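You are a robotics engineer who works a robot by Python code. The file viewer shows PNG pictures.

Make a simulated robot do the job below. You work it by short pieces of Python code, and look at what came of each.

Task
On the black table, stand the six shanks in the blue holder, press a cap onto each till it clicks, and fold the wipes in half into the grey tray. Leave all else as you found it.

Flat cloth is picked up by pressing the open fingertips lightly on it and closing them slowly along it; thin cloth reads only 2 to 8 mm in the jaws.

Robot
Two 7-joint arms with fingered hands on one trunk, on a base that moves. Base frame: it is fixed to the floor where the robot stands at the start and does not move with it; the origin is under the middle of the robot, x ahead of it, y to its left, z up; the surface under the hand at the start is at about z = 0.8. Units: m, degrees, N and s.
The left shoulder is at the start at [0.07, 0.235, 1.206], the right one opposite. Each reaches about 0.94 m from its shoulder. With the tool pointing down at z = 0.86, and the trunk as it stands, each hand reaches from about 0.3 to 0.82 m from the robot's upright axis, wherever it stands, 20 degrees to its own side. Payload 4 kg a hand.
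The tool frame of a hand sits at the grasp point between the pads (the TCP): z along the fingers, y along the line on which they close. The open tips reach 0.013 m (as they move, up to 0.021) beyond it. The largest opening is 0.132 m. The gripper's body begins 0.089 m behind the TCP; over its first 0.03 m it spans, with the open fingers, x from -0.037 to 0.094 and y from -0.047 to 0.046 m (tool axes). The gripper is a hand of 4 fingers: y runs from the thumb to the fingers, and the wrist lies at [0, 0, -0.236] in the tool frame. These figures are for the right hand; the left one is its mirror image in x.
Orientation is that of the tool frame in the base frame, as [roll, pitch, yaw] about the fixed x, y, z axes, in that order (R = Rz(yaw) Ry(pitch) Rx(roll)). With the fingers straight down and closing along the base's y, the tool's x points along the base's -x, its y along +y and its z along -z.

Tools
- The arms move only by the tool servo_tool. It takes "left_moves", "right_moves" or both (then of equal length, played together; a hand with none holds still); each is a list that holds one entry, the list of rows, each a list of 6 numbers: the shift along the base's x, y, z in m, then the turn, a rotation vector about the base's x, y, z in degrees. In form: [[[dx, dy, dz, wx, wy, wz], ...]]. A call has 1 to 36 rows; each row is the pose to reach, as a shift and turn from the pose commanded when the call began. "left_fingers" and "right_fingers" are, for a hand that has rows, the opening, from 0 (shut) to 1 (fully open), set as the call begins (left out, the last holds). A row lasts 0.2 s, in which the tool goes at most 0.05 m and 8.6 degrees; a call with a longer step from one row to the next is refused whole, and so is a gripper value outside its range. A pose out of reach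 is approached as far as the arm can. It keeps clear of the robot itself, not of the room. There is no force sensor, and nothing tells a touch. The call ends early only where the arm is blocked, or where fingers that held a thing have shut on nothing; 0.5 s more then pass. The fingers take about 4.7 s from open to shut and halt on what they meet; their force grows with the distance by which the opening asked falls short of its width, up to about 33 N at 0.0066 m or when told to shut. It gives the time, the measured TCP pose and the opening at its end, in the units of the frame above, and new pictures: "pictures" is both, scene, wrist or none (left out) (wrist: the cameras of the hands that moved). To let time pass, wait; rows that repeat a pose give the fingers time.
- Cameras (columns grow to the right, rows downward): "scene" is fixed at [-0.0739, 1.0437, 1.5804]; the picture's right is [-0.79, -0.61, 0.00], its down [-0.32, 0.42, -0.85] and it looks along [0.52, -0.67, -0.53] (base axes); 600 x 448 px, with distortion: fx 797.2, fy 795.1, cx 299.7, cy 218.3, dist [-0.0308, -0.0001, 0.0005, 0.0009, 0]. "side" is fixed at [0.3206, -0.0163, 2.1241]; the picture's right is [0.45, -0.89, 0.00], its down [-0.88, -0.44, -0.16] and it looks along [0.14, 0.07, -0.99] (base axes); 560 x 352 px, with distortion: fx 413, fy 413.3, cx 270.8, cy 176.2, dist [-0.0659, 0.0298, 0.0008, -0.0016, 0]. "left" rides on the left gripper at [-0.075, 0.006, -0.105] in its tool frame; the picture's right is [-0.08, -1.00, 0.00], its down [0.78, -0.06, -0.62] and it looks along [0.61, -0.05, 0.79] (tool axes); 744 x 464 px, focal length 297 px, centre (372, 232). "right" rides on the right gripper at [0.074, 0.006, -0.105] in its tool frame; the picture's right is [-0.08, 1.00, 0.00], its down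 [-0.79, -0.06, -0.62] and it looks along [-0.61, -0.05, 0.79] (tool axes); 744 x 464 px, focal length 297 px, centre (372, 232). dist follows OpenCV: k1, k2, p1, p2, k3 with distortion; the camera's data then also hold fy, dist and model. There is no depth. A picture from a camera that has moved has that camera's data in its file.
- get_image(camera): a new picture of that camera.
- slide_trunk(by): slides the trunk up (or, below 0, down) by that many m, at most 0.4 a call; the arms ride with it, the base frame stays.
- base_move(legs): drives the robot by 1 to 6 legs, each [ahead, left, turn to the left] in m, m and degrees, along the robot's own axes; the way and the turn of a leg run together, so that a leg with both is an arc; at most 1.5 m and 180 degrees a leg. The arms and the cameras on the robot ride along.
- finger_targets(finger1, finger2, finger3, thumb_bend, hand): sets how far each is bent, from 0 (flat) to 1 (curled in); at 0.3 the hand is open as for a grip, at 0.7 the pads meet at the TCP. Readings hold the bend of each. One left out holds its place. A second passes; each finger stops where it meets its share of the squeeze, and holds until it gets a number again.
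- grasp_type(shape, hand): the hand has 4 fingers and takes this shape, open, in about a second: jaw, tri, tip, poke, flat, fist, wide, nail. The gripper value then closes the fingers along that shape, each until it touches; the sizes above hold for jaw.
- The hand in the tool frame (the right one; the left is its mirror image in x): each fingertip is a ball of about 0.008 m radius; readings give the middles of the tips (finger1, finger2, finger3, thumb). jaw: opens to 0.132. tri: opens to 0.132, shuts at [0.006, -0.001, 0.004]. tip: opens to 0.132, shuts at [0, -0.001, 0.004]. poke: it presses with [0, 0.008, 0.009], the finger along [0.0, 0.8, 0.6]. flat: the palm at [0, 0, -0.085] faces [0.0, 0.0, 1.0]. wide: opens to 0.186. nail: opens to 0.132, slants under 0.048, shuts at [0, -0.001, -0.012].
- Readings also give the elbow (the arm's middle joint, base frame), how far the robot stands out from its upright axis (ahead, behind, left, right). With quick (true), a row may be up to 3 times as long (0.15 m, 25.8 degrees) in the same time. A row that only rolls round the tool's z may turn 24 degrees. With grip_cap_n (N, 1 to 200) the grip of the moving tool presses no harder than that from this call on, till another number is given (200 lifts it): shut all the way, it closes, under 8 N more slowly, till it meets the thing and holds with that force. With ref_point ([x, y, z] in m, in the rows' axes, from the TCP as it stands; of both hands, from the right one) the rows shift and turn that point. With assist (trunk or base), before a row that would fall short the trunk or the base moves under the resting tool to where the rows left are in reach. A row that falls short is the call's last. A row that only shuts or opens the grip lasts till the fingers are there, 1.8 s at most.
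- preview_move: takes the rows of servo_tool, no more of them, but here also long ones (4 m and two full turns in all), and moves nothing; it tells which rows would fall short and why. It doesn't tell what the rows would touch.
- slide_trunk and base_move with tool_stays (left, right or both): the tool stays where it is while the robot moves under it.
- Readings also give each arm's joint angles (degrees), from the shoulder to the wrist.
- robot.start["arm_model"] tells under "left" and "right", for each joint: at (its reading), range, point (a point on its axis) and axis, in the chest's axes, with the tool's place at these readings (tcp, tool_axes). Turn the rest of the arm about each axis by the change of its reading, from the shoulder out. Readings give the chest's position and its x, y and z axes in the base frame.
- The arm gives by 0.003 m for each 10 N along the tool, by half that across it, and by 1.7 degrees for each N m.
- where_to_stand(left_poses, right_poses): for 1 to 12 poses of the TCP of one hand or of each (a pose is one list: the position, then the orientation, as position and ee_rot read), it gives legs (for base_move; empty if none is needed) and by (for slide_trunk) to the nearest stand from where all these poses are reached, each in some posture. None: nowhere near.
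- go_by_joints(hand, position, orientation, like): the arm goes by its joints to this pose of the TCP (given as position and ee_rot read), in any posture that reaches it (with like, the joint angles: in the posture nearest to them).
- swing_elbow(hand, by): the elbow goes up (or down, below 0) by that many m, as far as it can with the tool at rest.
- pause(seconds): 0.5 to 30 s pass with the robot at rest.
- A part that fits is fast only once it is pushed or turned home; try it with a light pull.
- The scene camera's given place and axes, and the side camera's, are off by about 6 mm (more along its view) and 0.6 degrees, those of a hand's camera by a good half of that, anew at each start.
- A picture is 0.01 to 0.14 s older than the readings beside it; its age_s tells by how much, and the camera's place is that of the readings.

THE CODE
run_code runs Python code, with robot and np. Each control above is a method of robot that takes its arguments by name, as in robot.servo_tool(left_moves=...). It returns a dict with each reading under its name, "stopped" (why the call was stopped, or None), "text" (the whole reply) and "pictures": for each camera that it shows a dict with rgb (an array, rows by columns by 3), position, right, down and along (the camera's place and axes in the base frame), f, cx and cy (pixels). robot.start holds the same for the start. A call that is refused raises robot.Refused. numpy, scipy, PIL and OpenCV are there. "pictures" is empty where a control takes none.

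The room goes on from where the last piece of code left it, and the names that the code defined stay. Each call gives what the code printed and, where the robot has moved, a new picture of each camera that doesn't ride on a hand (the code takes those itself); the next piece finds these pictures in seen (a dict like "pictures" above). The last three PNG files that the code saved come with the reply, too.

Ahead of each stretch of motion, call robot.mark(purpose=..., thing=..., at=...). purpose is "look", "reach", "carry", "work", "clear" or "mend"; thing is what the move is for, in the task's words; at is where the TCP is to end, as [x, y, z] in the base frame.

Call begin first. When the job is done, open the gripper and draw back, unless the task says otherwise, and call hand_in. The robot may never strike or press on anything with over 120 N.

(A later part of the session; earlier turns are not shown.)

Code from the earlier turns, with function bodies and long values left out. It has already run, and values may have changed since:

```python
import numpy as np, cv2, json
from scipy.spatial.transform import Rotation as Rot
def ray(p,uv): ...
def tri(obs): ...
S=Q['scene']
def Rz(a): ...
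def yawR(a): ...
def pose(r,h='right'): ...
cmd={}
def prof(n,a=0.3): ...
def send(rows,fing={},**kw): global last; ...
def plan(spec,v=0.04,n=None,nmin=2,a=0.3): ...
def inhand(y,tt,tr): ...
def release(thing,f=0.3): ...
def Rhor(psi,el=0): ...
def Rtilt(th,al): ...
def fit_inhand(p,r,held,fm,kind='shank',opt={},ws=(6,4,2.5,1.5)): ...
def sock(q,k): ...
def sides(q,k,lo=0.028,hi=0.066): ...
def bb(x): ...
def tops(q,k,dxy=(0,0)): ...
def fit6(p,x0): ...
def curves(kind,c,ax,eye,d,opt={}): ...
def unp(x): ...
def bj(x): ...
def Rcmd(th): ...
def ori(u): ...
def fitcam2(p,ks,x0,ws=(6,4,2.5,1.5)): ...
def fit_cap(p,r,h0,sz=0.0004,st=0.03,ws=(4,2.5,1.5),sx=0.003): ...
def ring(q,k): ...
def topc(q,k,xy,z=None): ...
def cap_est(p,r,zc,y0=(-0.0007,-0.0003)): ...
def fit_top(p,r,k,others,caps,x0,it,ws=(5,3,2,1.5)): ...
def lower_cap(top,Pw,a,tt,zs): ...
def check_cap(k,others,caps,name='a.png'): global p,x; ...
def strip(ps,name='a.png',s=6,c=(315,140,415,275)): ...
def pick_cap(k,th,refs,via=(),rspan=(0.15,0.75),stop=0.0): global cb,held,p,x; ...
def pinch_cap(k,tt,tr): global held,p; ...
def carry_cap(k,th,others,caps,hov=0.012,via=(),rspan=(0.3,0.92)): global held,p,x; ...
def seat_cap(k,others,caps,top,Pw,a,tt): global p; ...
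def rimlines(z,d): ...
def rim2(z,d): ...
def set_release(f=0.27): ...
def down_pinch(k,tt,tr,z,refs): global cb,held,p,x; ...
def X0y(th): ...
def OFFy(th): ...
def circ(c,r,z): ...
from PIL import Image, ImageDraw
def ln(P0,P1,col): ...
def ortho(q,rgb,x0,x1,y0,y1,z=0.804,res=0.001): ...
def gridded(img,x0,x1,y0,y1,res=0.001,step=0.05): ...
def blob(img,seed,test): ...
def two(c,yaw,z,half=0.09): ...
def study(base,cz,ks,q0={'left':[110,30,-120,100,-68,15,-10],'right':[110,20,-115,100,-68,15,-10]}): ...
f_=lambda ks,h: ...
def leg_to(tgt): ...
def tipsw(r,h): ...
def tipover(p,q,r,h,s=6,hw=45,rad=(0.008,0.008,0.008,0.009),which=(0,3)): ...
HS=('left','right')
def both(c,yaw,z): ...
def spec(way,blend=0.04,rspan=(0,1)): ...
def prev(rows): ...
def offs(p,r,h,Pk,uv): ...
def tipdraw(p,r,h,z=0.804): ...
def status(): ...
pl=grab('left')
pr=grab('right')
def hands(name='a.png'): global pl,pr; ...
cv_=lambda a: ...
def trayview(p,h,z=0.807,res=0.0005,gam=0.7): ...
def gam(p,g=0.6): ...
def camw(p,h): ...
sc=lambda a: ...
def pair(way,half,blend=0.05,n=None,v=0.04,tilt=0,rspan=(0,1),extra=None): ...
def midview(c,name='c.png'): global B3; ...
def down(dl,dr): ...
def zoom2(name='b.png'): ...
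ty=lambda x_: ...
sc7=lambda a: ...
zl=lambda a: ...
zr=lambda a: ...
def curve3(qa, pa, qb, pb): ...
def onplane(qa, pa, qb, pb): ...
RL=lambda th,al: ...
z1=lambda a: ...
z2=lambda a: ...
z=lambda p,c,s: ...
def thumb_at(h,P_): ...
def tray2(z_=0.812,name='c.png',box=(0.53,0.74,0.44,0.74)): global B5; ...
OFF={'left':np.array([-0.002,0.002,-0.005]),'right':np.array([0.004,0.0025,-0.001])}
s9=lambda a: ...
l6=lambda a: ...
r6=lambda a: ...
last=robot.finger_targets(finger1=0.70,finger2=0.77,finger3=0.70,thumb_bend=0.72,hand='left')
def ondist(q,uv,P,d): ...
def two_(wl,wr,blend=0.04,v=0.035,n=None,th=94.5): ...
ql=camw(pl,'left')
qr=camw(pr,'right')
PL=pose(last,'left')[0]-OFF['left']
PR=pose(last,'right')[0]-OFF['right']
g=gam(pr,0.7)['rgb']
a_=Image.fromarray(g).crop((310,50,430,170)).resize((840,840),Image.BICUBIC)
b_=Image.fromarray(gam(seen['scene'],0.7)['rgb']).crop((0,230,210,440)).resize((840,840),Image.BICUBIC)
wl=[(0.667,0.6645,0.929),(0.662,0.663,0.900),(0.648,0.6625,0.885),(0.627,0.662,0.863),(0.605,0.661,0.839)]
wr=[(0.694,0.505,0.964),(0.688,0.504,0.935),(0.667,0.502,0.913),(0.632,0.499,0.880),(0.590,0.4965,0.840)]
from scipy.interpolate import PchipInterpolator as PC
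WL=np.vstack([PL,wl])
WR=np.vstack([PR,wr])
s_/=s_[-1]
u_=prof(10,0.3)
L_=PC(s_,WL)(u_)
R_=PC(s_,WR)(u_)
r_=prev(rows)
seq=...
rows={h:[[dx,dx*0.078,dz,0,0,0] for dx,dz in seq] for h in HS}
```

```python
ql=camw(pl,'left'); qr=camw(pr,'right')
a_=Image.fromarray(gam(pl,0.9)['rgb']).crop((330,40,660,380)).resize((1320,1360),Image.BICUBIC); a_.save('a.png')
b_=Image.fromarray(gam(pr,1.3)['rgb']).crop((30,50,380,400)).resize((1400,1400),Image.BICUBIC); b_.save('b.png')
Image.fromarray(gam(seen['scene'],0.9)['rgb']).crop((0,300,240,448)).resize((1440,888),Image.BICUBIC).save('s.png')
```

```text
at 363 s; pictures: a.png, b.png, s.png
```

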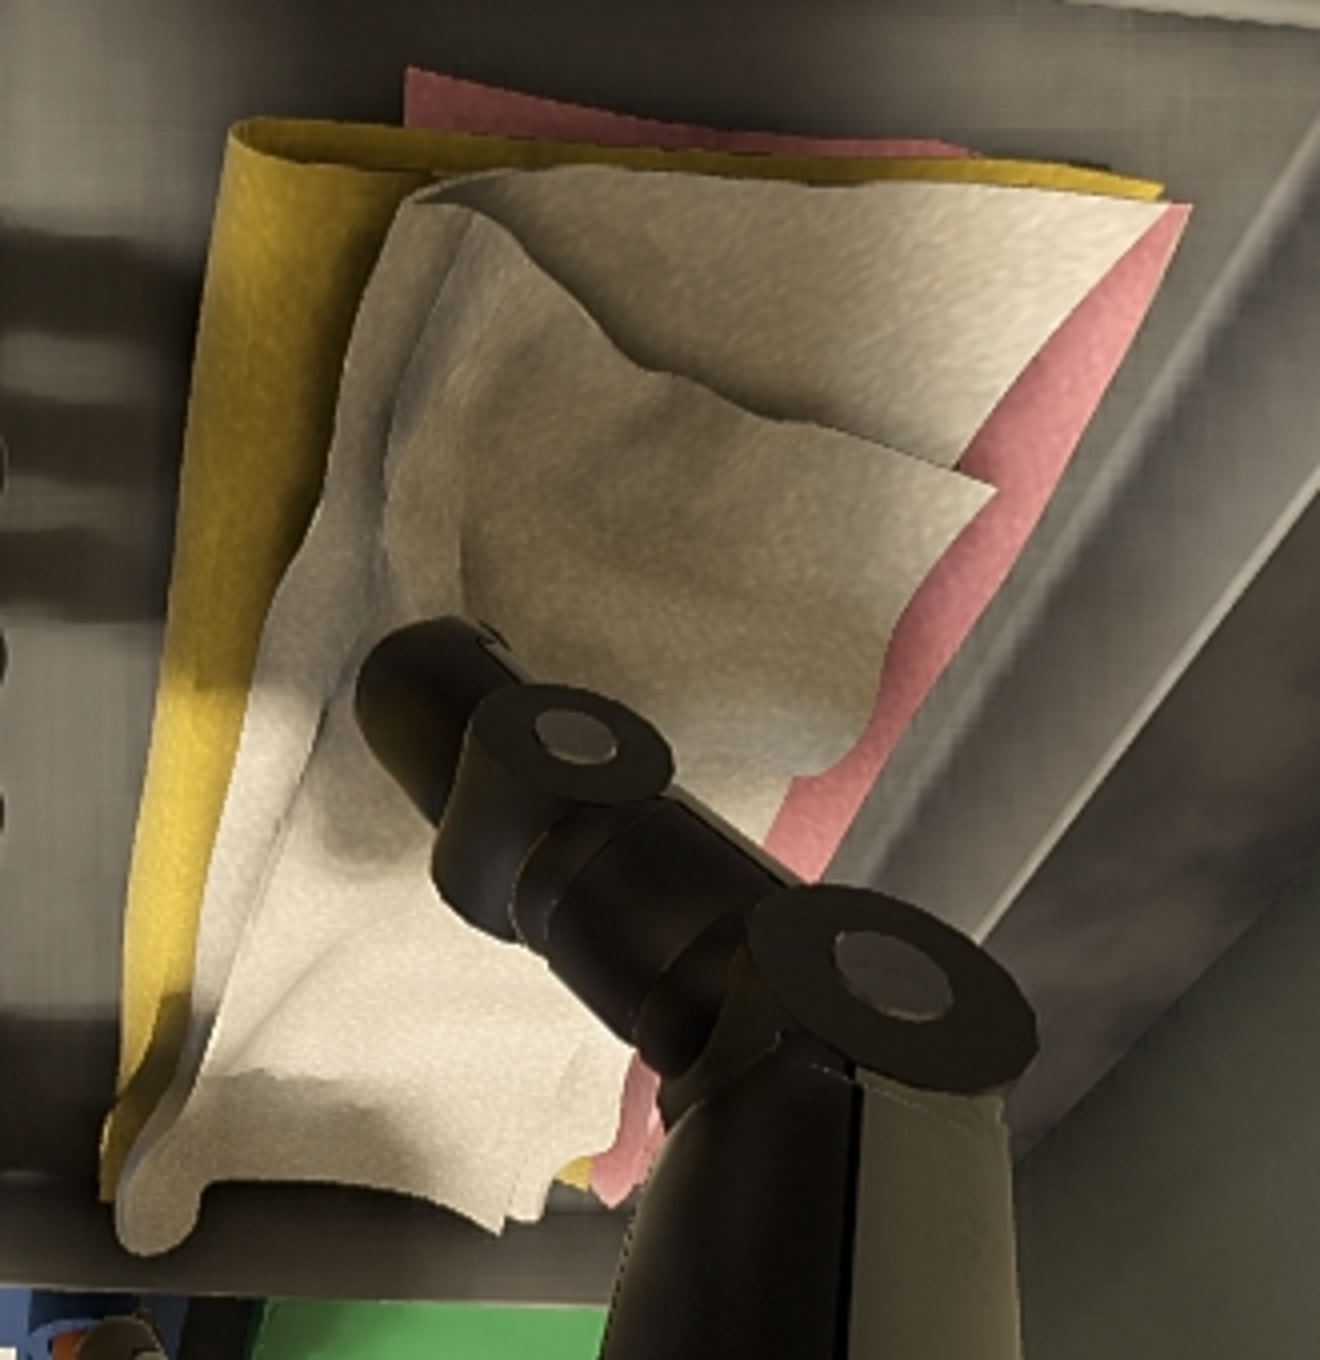

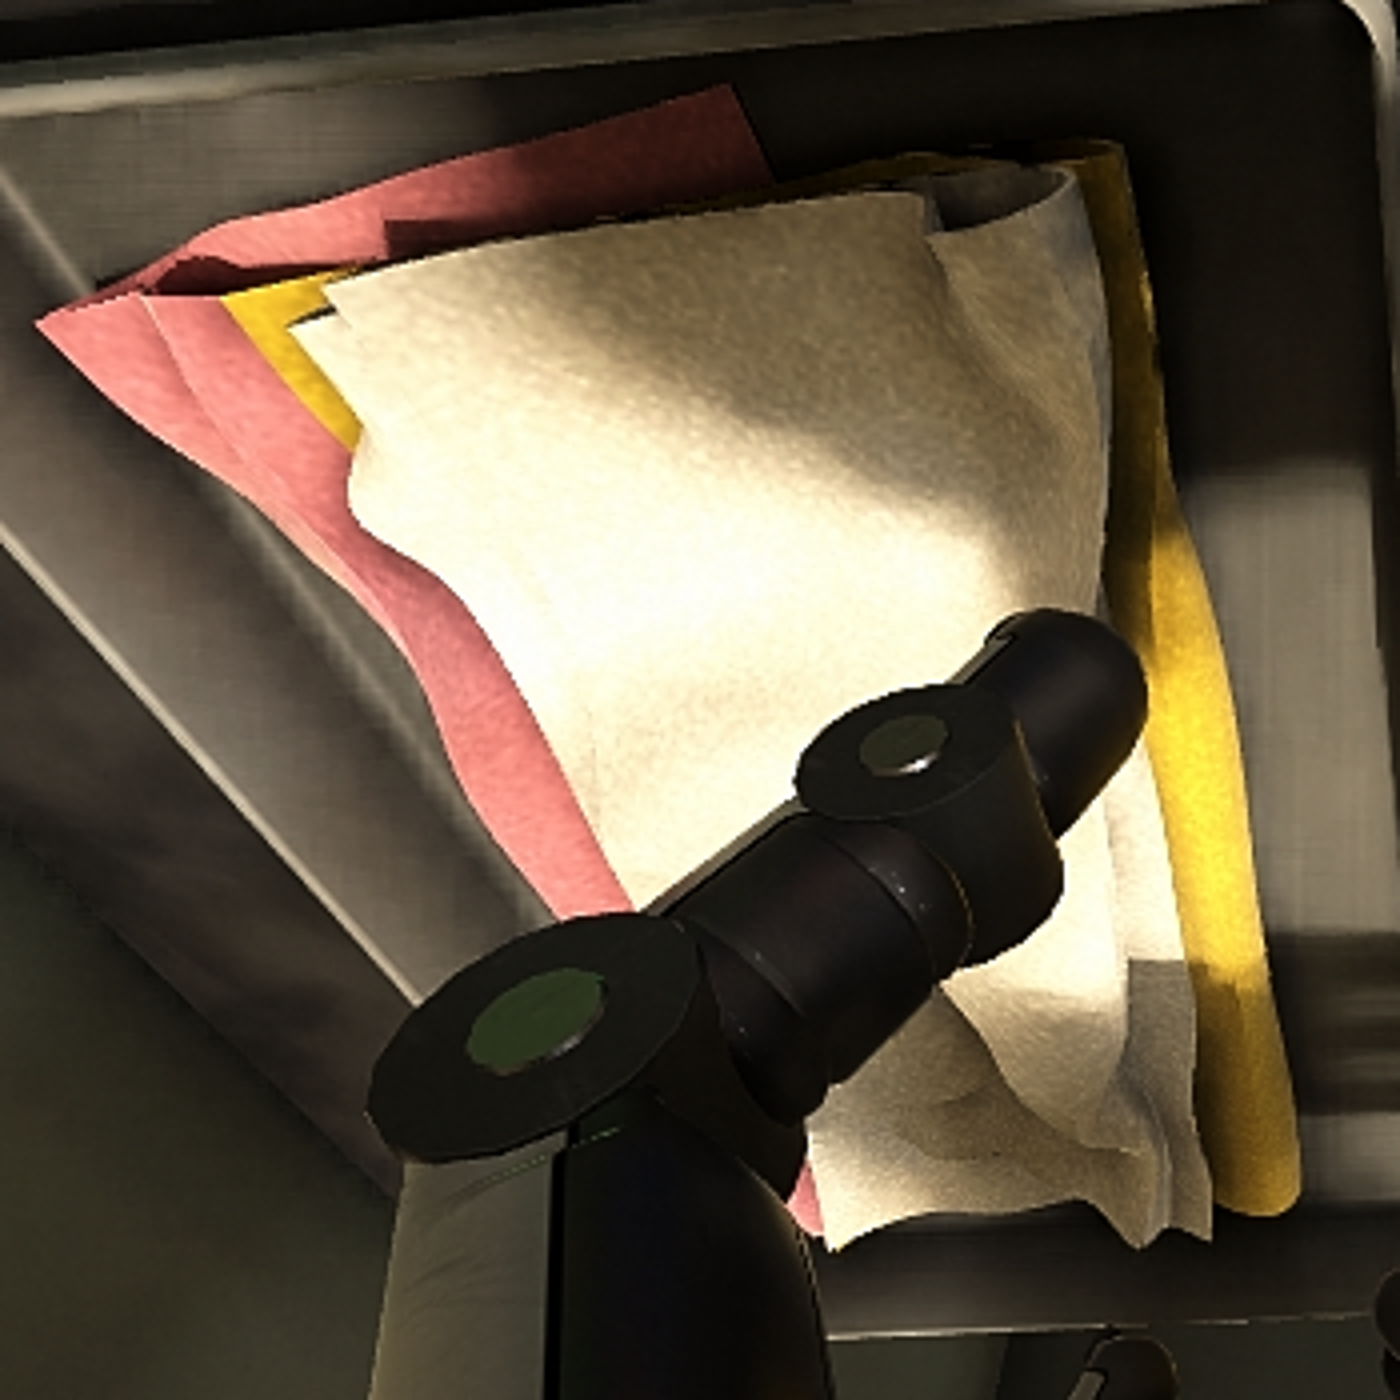

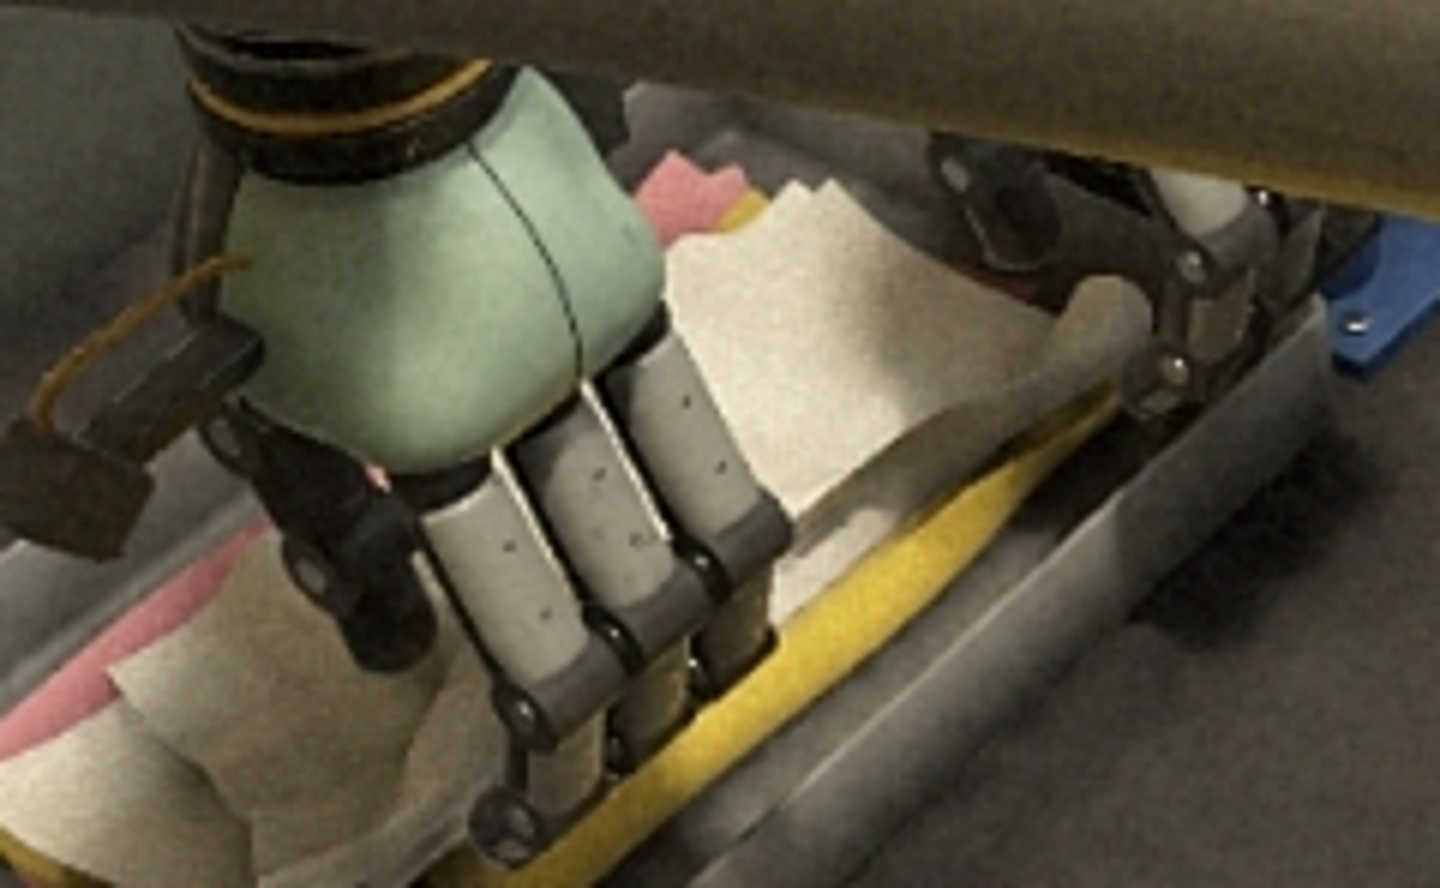

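```python
Rs=Rz(4.5)*Rot.from_rotvec([0,np.radians(5),0])*yawR(90)
print(Rs.as_matrix().round(3))
tt=np.array([0,-0.0192,0.0035])
TL=np.array([0.672,0.656,0.8245]); TR=np.array([0.664,0.502,0.8255])
EL=TL-Rs.apply(tt)+OFF['left']; ER=TR-Rs.apply(tt)+OFF['right']; print(EL,ER)
sp={h:dict(wps=[E+[-0.012,0,0.045],E],R=Rs,blend=0.03,rspan=(0,0.7)) for h,E in (('left',EL),('right',ER))}
rows=plan(sp,v=0.03)
robot.mark(purpose='reach',thing='white wipe',at=[float(v) for v in EL])
r_=prev(rows)
if 'every row is in reach' in r_['text']:
    send(rows,{'left':0.145,'right':0.145}); status(); hands(); tray2(0.822,'t.png',box=(0.50,0.76,0.42,0.76))
    for h in HS: print(tipsw(last,h)-OFF[h])
```

```text
[[ 0.078 -0.993 -0.087]
 [-0.997 -0.078 -0.007]
 [ 0.     0.087 -0.996]]
[0.6512 0.6565 0.8247] [0.6492 0.503  0.8297]
every row is in reach
left fingertips at the last pose, as now bent (base frame): [[0.621, 0.677, 0.822], [0.623, 0.654, 0.822], [0.625, 0.631, 0.822], [0.68, 0.659, 0.819]]
right fingertips at the last pose, as now bent (base frame): [[0.623, 0.478, 0.827], [0.621, 0.501, 0.827], [0.62, 0.524, 0.827], [0.677, 0.505, 0.823]]
left t 365.8 pos [0.6511 0.656  0.8253] err mm [-0.1 -0.5  0.6] rot [-0.1 -0.2  0. ] w 0.0193
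right t 365.8 pos [0.6499 0.5034 0.8293] err mm [ 0.7  0.4 -0.4] rot [-0.2 -0.1  0. ] w 0.0185
left [[-0.0234, 0.0166, 0.0053], [0.0007, 0.0172, 0.004], [0.0235, 0.0174, 0.0053], [0.0001, -0.0203, 0.004]] [0.65, 0.65, 0.65, 0.64]
right [[0.0228, 0.0172, 0.005], [-0.0008, 0.0184, 0.0054], [-0.0232, 0.0176, 0.0047], [-0.0005, -0.0193, 0.0038]] [0.64, 0.64, 0.65, 0.64]
[[0.6343 0.676  0.8264]
 [0.6357 0.6519 0.8278]
 [0.6372 0.6292 0.8265]
 [0.6729 0.6555 0.8246]]
[[0.6302 0.4768 0.8269]
 [0.6271 0.5002 0.8265]
 [0.6262 0.5226 0.827 ]
 [0.6647 0.5029 0.8249]]
at 366 s; pictures: scene, side, a.png, t.png
```

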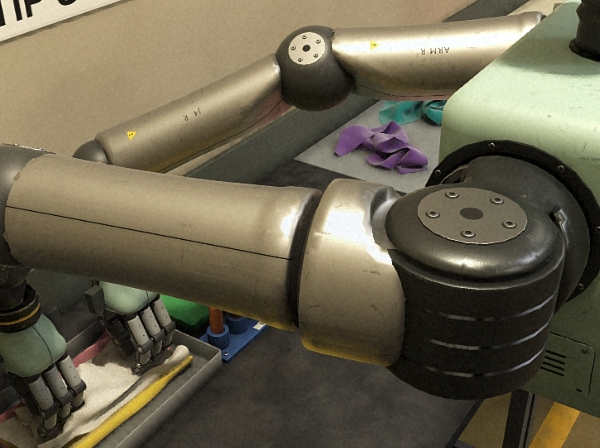

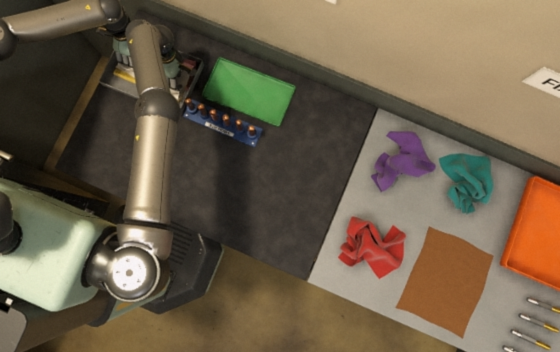

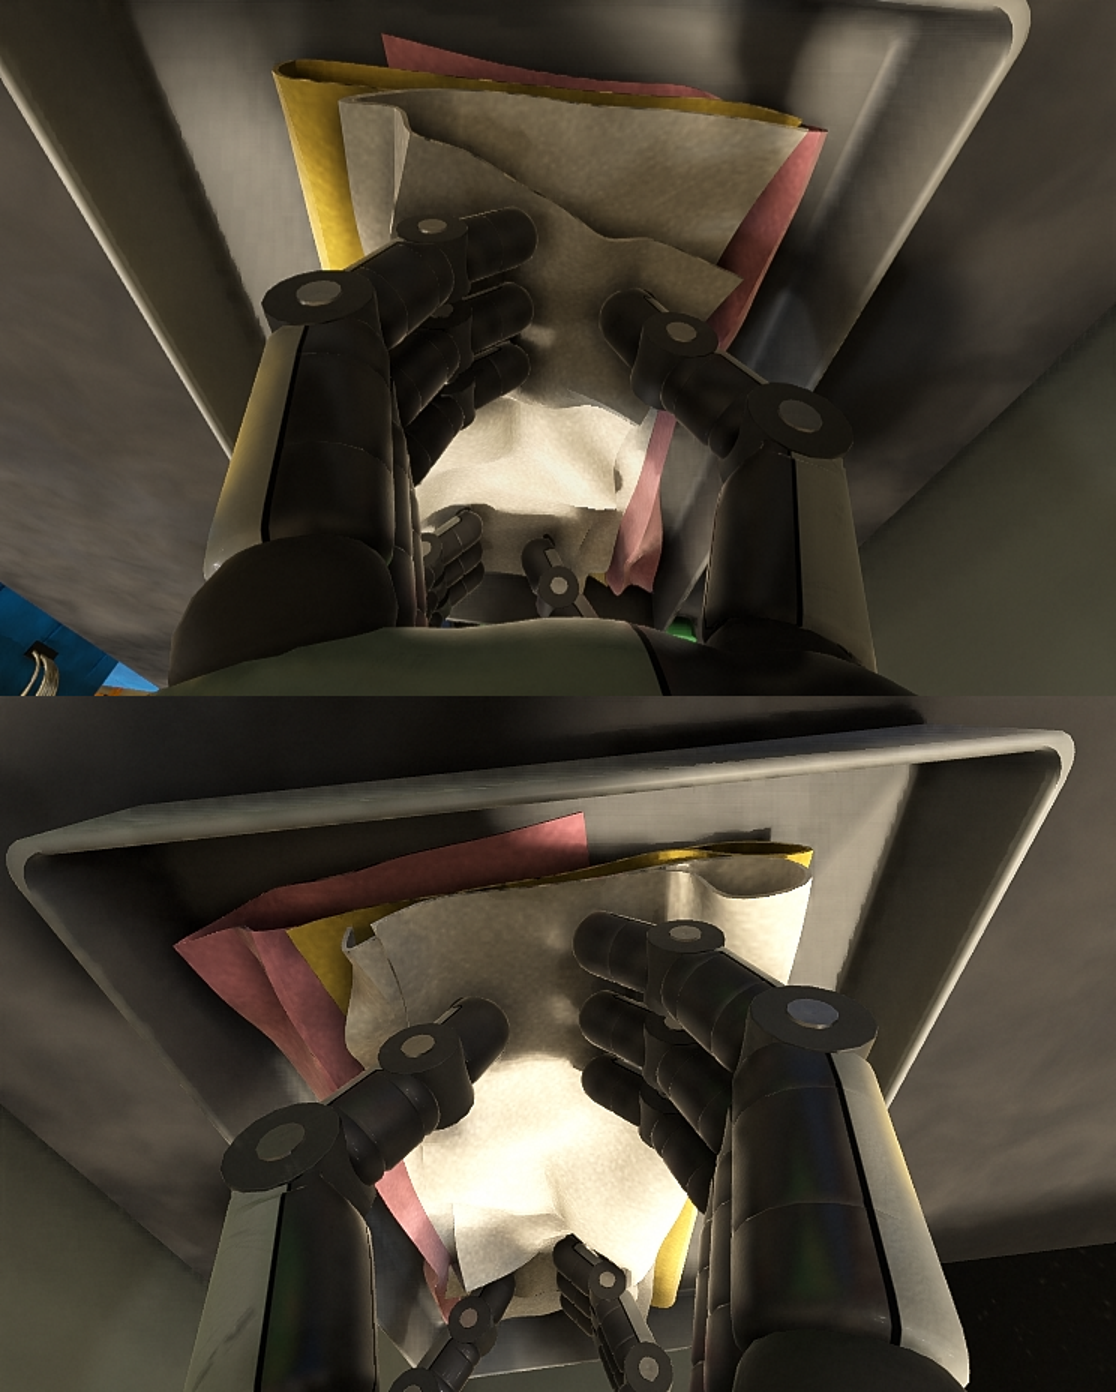

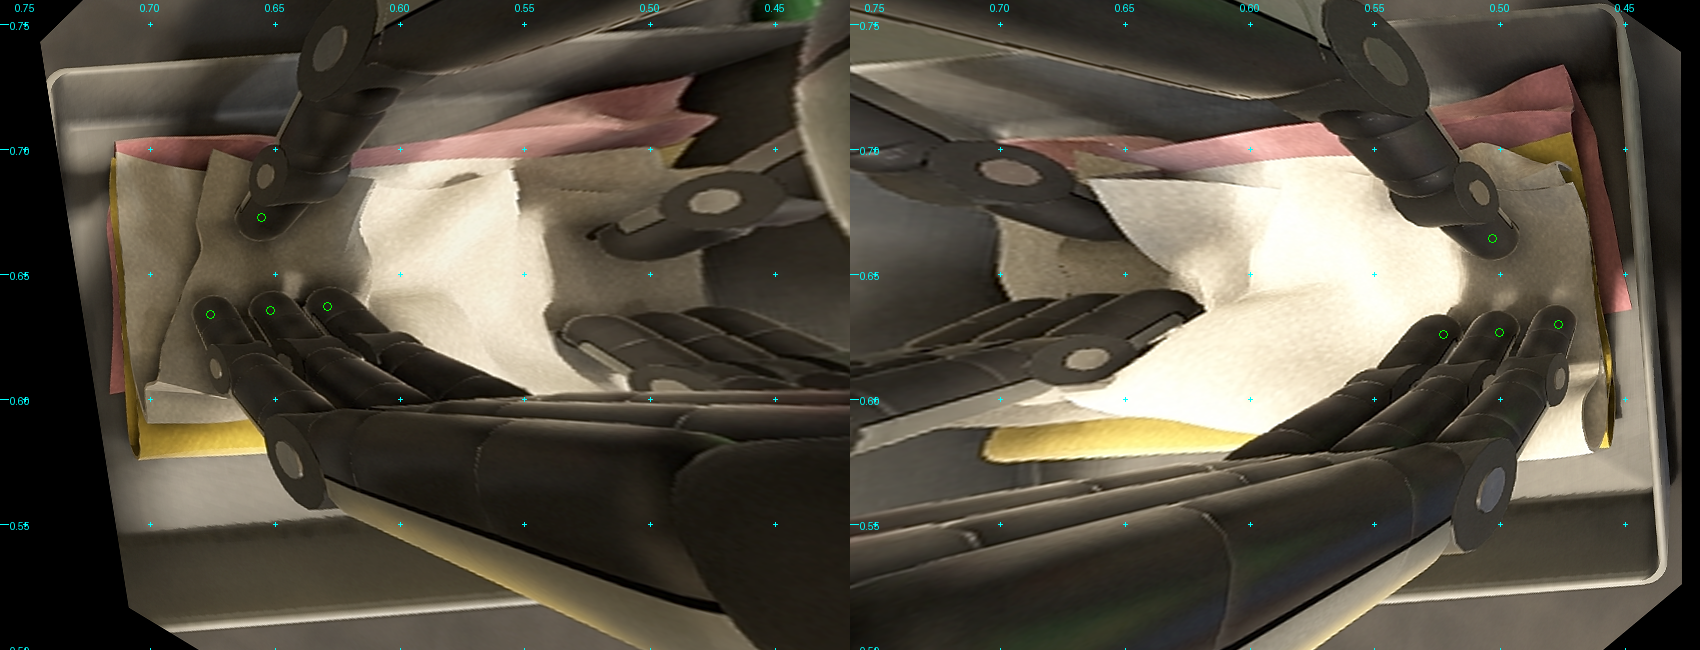

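```python
robot.mark(purpose='work',thing='white wipe',at=[0.651,0.6565,0.822])
rows={'left':[[0,0,-0.0015,0,0,0],[0,0,-0.0023,0,0,0]],'right':[[0,0,-0.0025,0,0,0],[0,0,-0.004,0,0,0]]}
send(rows); status(); hands()
for h in HS: print(tipsw(last,h)-OFF[h])
```

```text
left t 366.6 pos [0.6515 0.6564 0.8237] err mm [ 0.3 -0.1  1.3] rot [-0.1 -0.3  0. ] w 0.0182
right t 366.6 pos [0.6494 0.5032 0.8271] err mm [0.2 0.2 1.4] rot [-0.1 -0.2  0. ] w 0.019
left [[-0.0234, 0.0166, 0.0053], [0.0007, 0.0172, 0.004], [0.0235, 0.0174, 0.0053], [-0.0003, -0.0187, 0.0045]] [0.65, 0.65, 0.65, 0.65]
right [[0.0228, 0.0172, 0.005], [-0.0008, 0.0184, 0.0054], [-0.0232, 0.0176, 0.0047], [0.0, -0.0192, 0.0038]] [0.64, 0.64, 0.65, 0.64]
[[0.6347 0.6764 0.8247]
 [0.6361 0.6523 0.8261]
 [0.6376 0.6296 0.8249]
 [0.6717 0.6561 0.8227]]
[[0.6297 0.4766 0.8246]
 [0.6266 0.5    0.8243]
 [0.6257 0.5224 0.8248]
 [0.6642 0.5022 0.8227]]
at 367 s; pictures: scene, side, a.png
```

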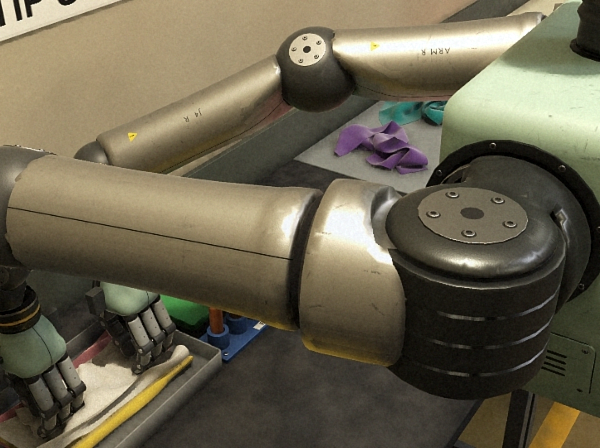

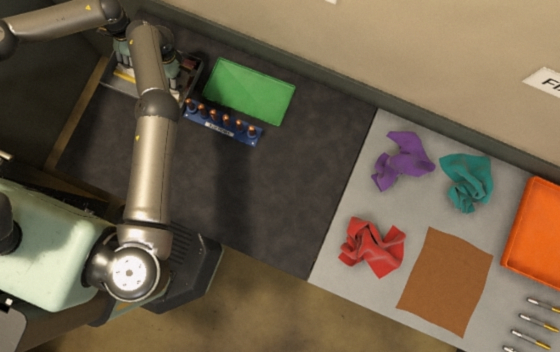

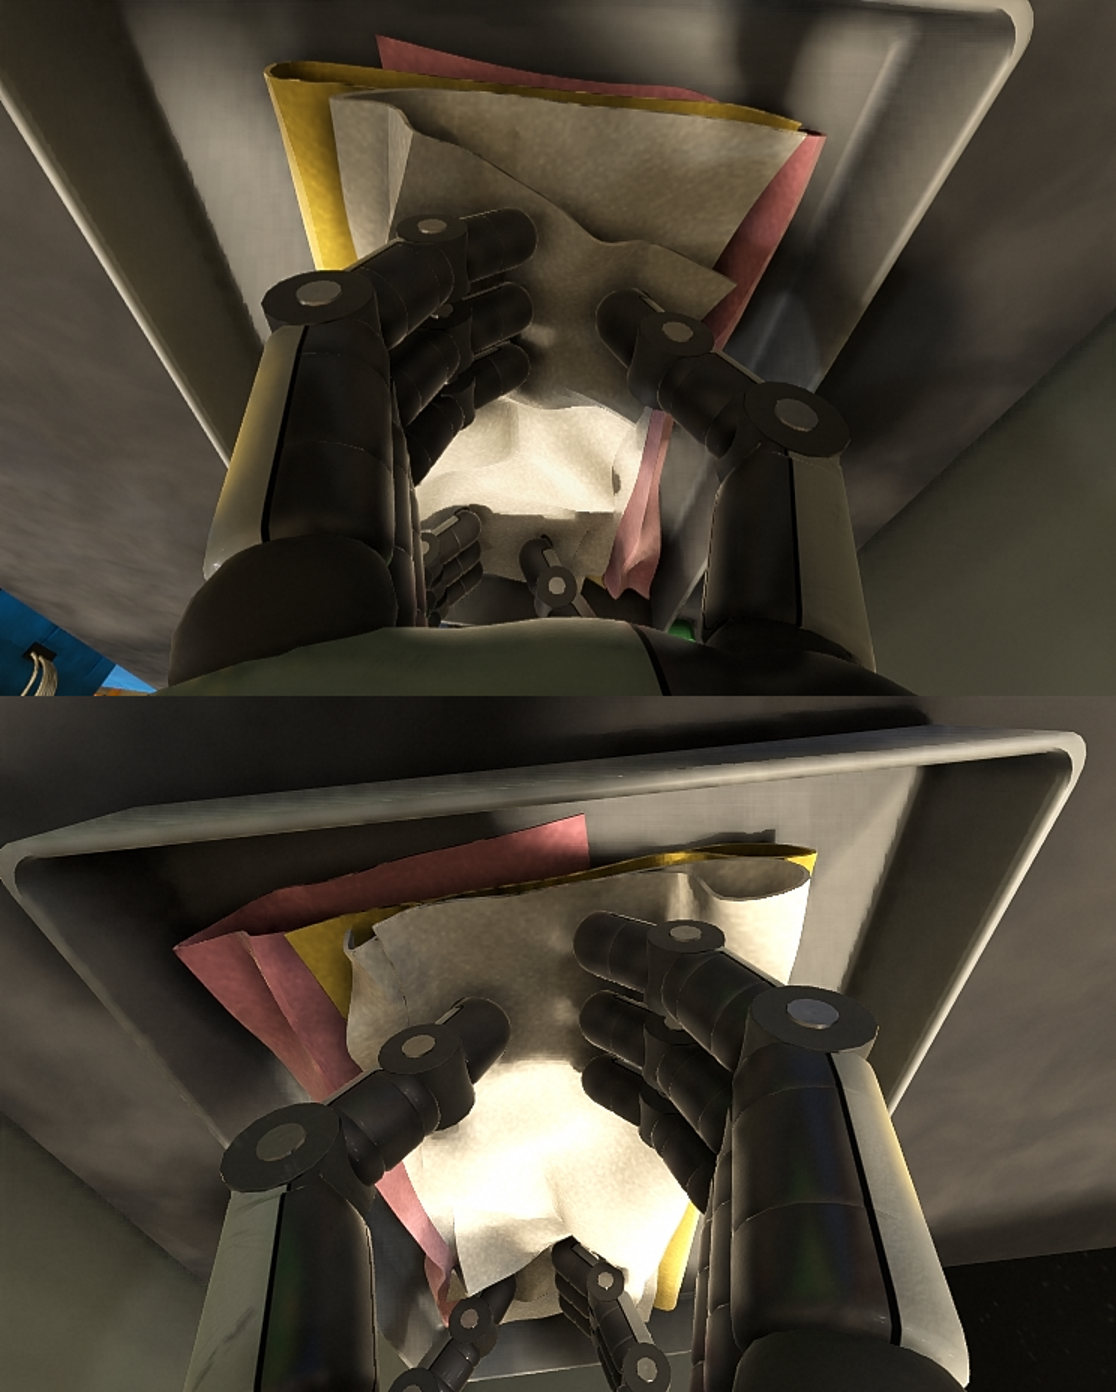

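```python
robot.mark(purpose='work',thing='white wipe',at=[0.648,0.686,0.823])
us=[0.03,0.15,0.35,0.58,0.8,0.95,1]
rows={'left':[[-0.0035*u,0.030*u,0.0007,0,0,0] for u in us],'right':[[0,0,-0.0013,0,0,0] for u in us]}
send(rows); status(); hands(); tray2(0.818,'t.png',box=(0.50,0.76,0.42,0.76))
for h in HS: print(tipsw(last,h)-OFF[h])
```

```text
left t 368.6 pos [0.6474 0.6858 0.8238] err mm [-0.3 -0.7  0.7] rot [-0.2 -0.3 -0.1] w 0.019
right t 368.6 pos [0.6499 0.5033 0.8267] err mm [0.7 0.3 2.3] rot [-0.1 -0.4  0. ] w 0.0179
left [[-0.0234, 0.0166, 0.0053], [0.0007, 0.0172, 0.004], [0.0235, 0.0174, 0.0053], [0.0001, -0.0191, 0.0034]] [0.65, 0.65, 0.65, 0.64]
right [[0.023, 0.0183, 0.006], [-0.0008, 0.0184, 0.0054], [-0.0232, 0.0176, 0.0047], [0.0006, -0.0188, 0.0048]] [0.64, 0.64, 0.65, 0.65]
[[0.6307 0.7058 0.8248]
 [0.632  0.6818 0.8262]
 [0.6335 0.659  0.825 ]
 [0.6681 0.6851 0.8238]]
[[0.629  0.4764 0.8232]
 [0.6271 0.5001 0.8238]
 [0.6262 0.5225 0.8244]
 [0.6642 0.5016 0.8214]]
at 369 s; pictures: scene, side, a.png, t.png
```

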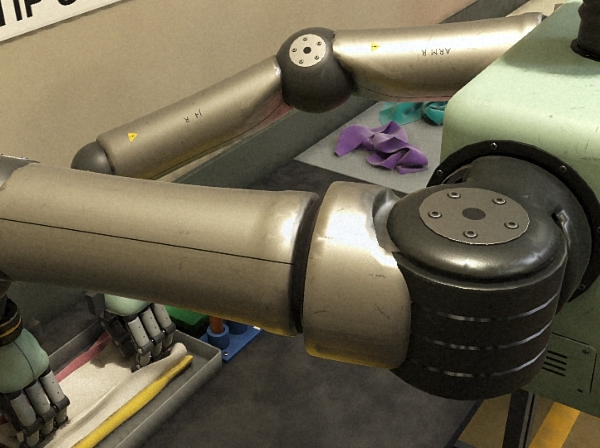

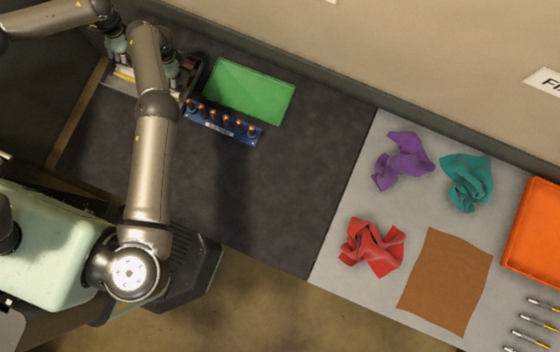

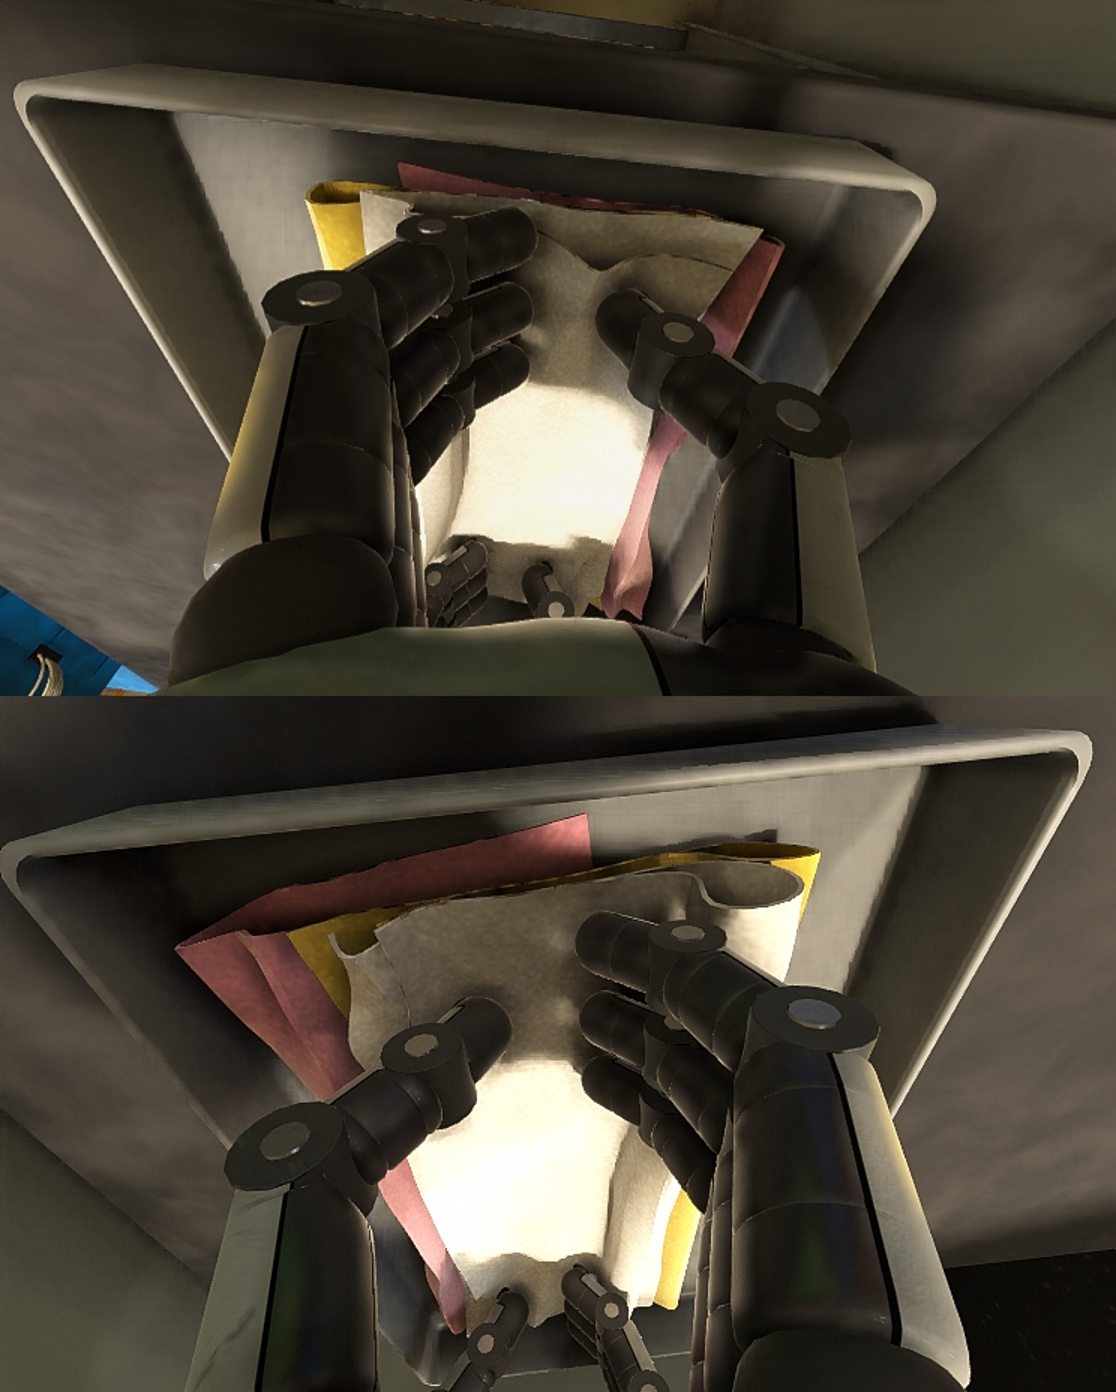

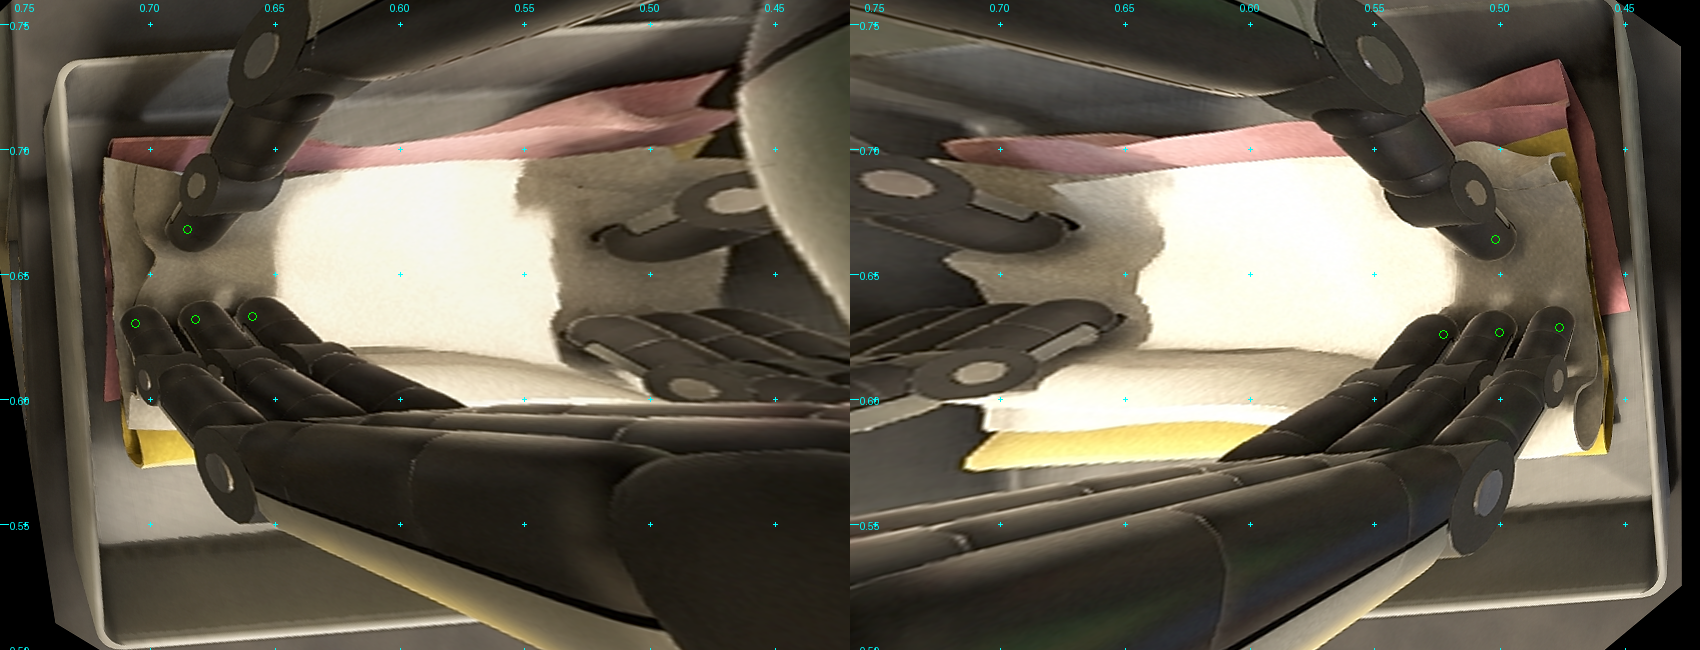

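```python
ay=Rs.apply([0,1,0]); print(ay)
robot.mark(purpose='work',thing='white wipe',at=[0.618,0.683,0.825])
rows={}
for h,dz in (('left',-0.0006),('right',0.0006)):
    rows[h]=[np.r_[ay*0.030*min(1,(i+1)/10.7)+[0,0,dz],0,0,0] for i in range(11)]
send(rows,{'left':0.60,'right':0.60}); status(); hands(); tray2(0.818,'t.png',box=(0.50,0.76,0.42,0.76))
for h in HS: print(tipsw(last,h)-OFF[h])
```

```text
[-0.9931 -0.0782  0.0872]
left t 371.2 pos [0.6174 0.684  0.8257] err mm [-0.5 -0.2  0.6] rot [-0.1 -0.3  0. ] w 0.0795
right t 371.2 pos [0.6195 0.5002 0.8283] err mm [ 0.1 -0.5  0.7] rot [-0.2 -0.4  0. ] w 0.0784
left [[-0.0229, 0.0475, 0.0054], [0.0001, 0.0485, 0.0055], [0.0227, 0.0482, 0.0046], [-0.0001, -0.0458, 0.0038]] [0.46, 0.46, 0.46, 0.47]
right [[0.0227, 0.0473, 0.0047], [0.0002, 0.048, 0.0065], [-0.0234, 0.0478, 0.0047], [-0.0002, -0.046, 0.004]] [0.46, 0.46, 0.46, 0.47]
[[0.57   0.7011 0.8292]
 [0.5708 0.6781 0.8292]
 [0.5729 0.6556 0.8301]
 [0.6646 0.6856 0.8232]]
[[0.5699 0.4713 0.8285]
 [0.5673 0.4937 0.8267]
 [0.5658 0.5173 0.8284]
 [0.6609 0.5014 0.8216]]
at 371 s; pictures: scene, side, a.png, t.png
```

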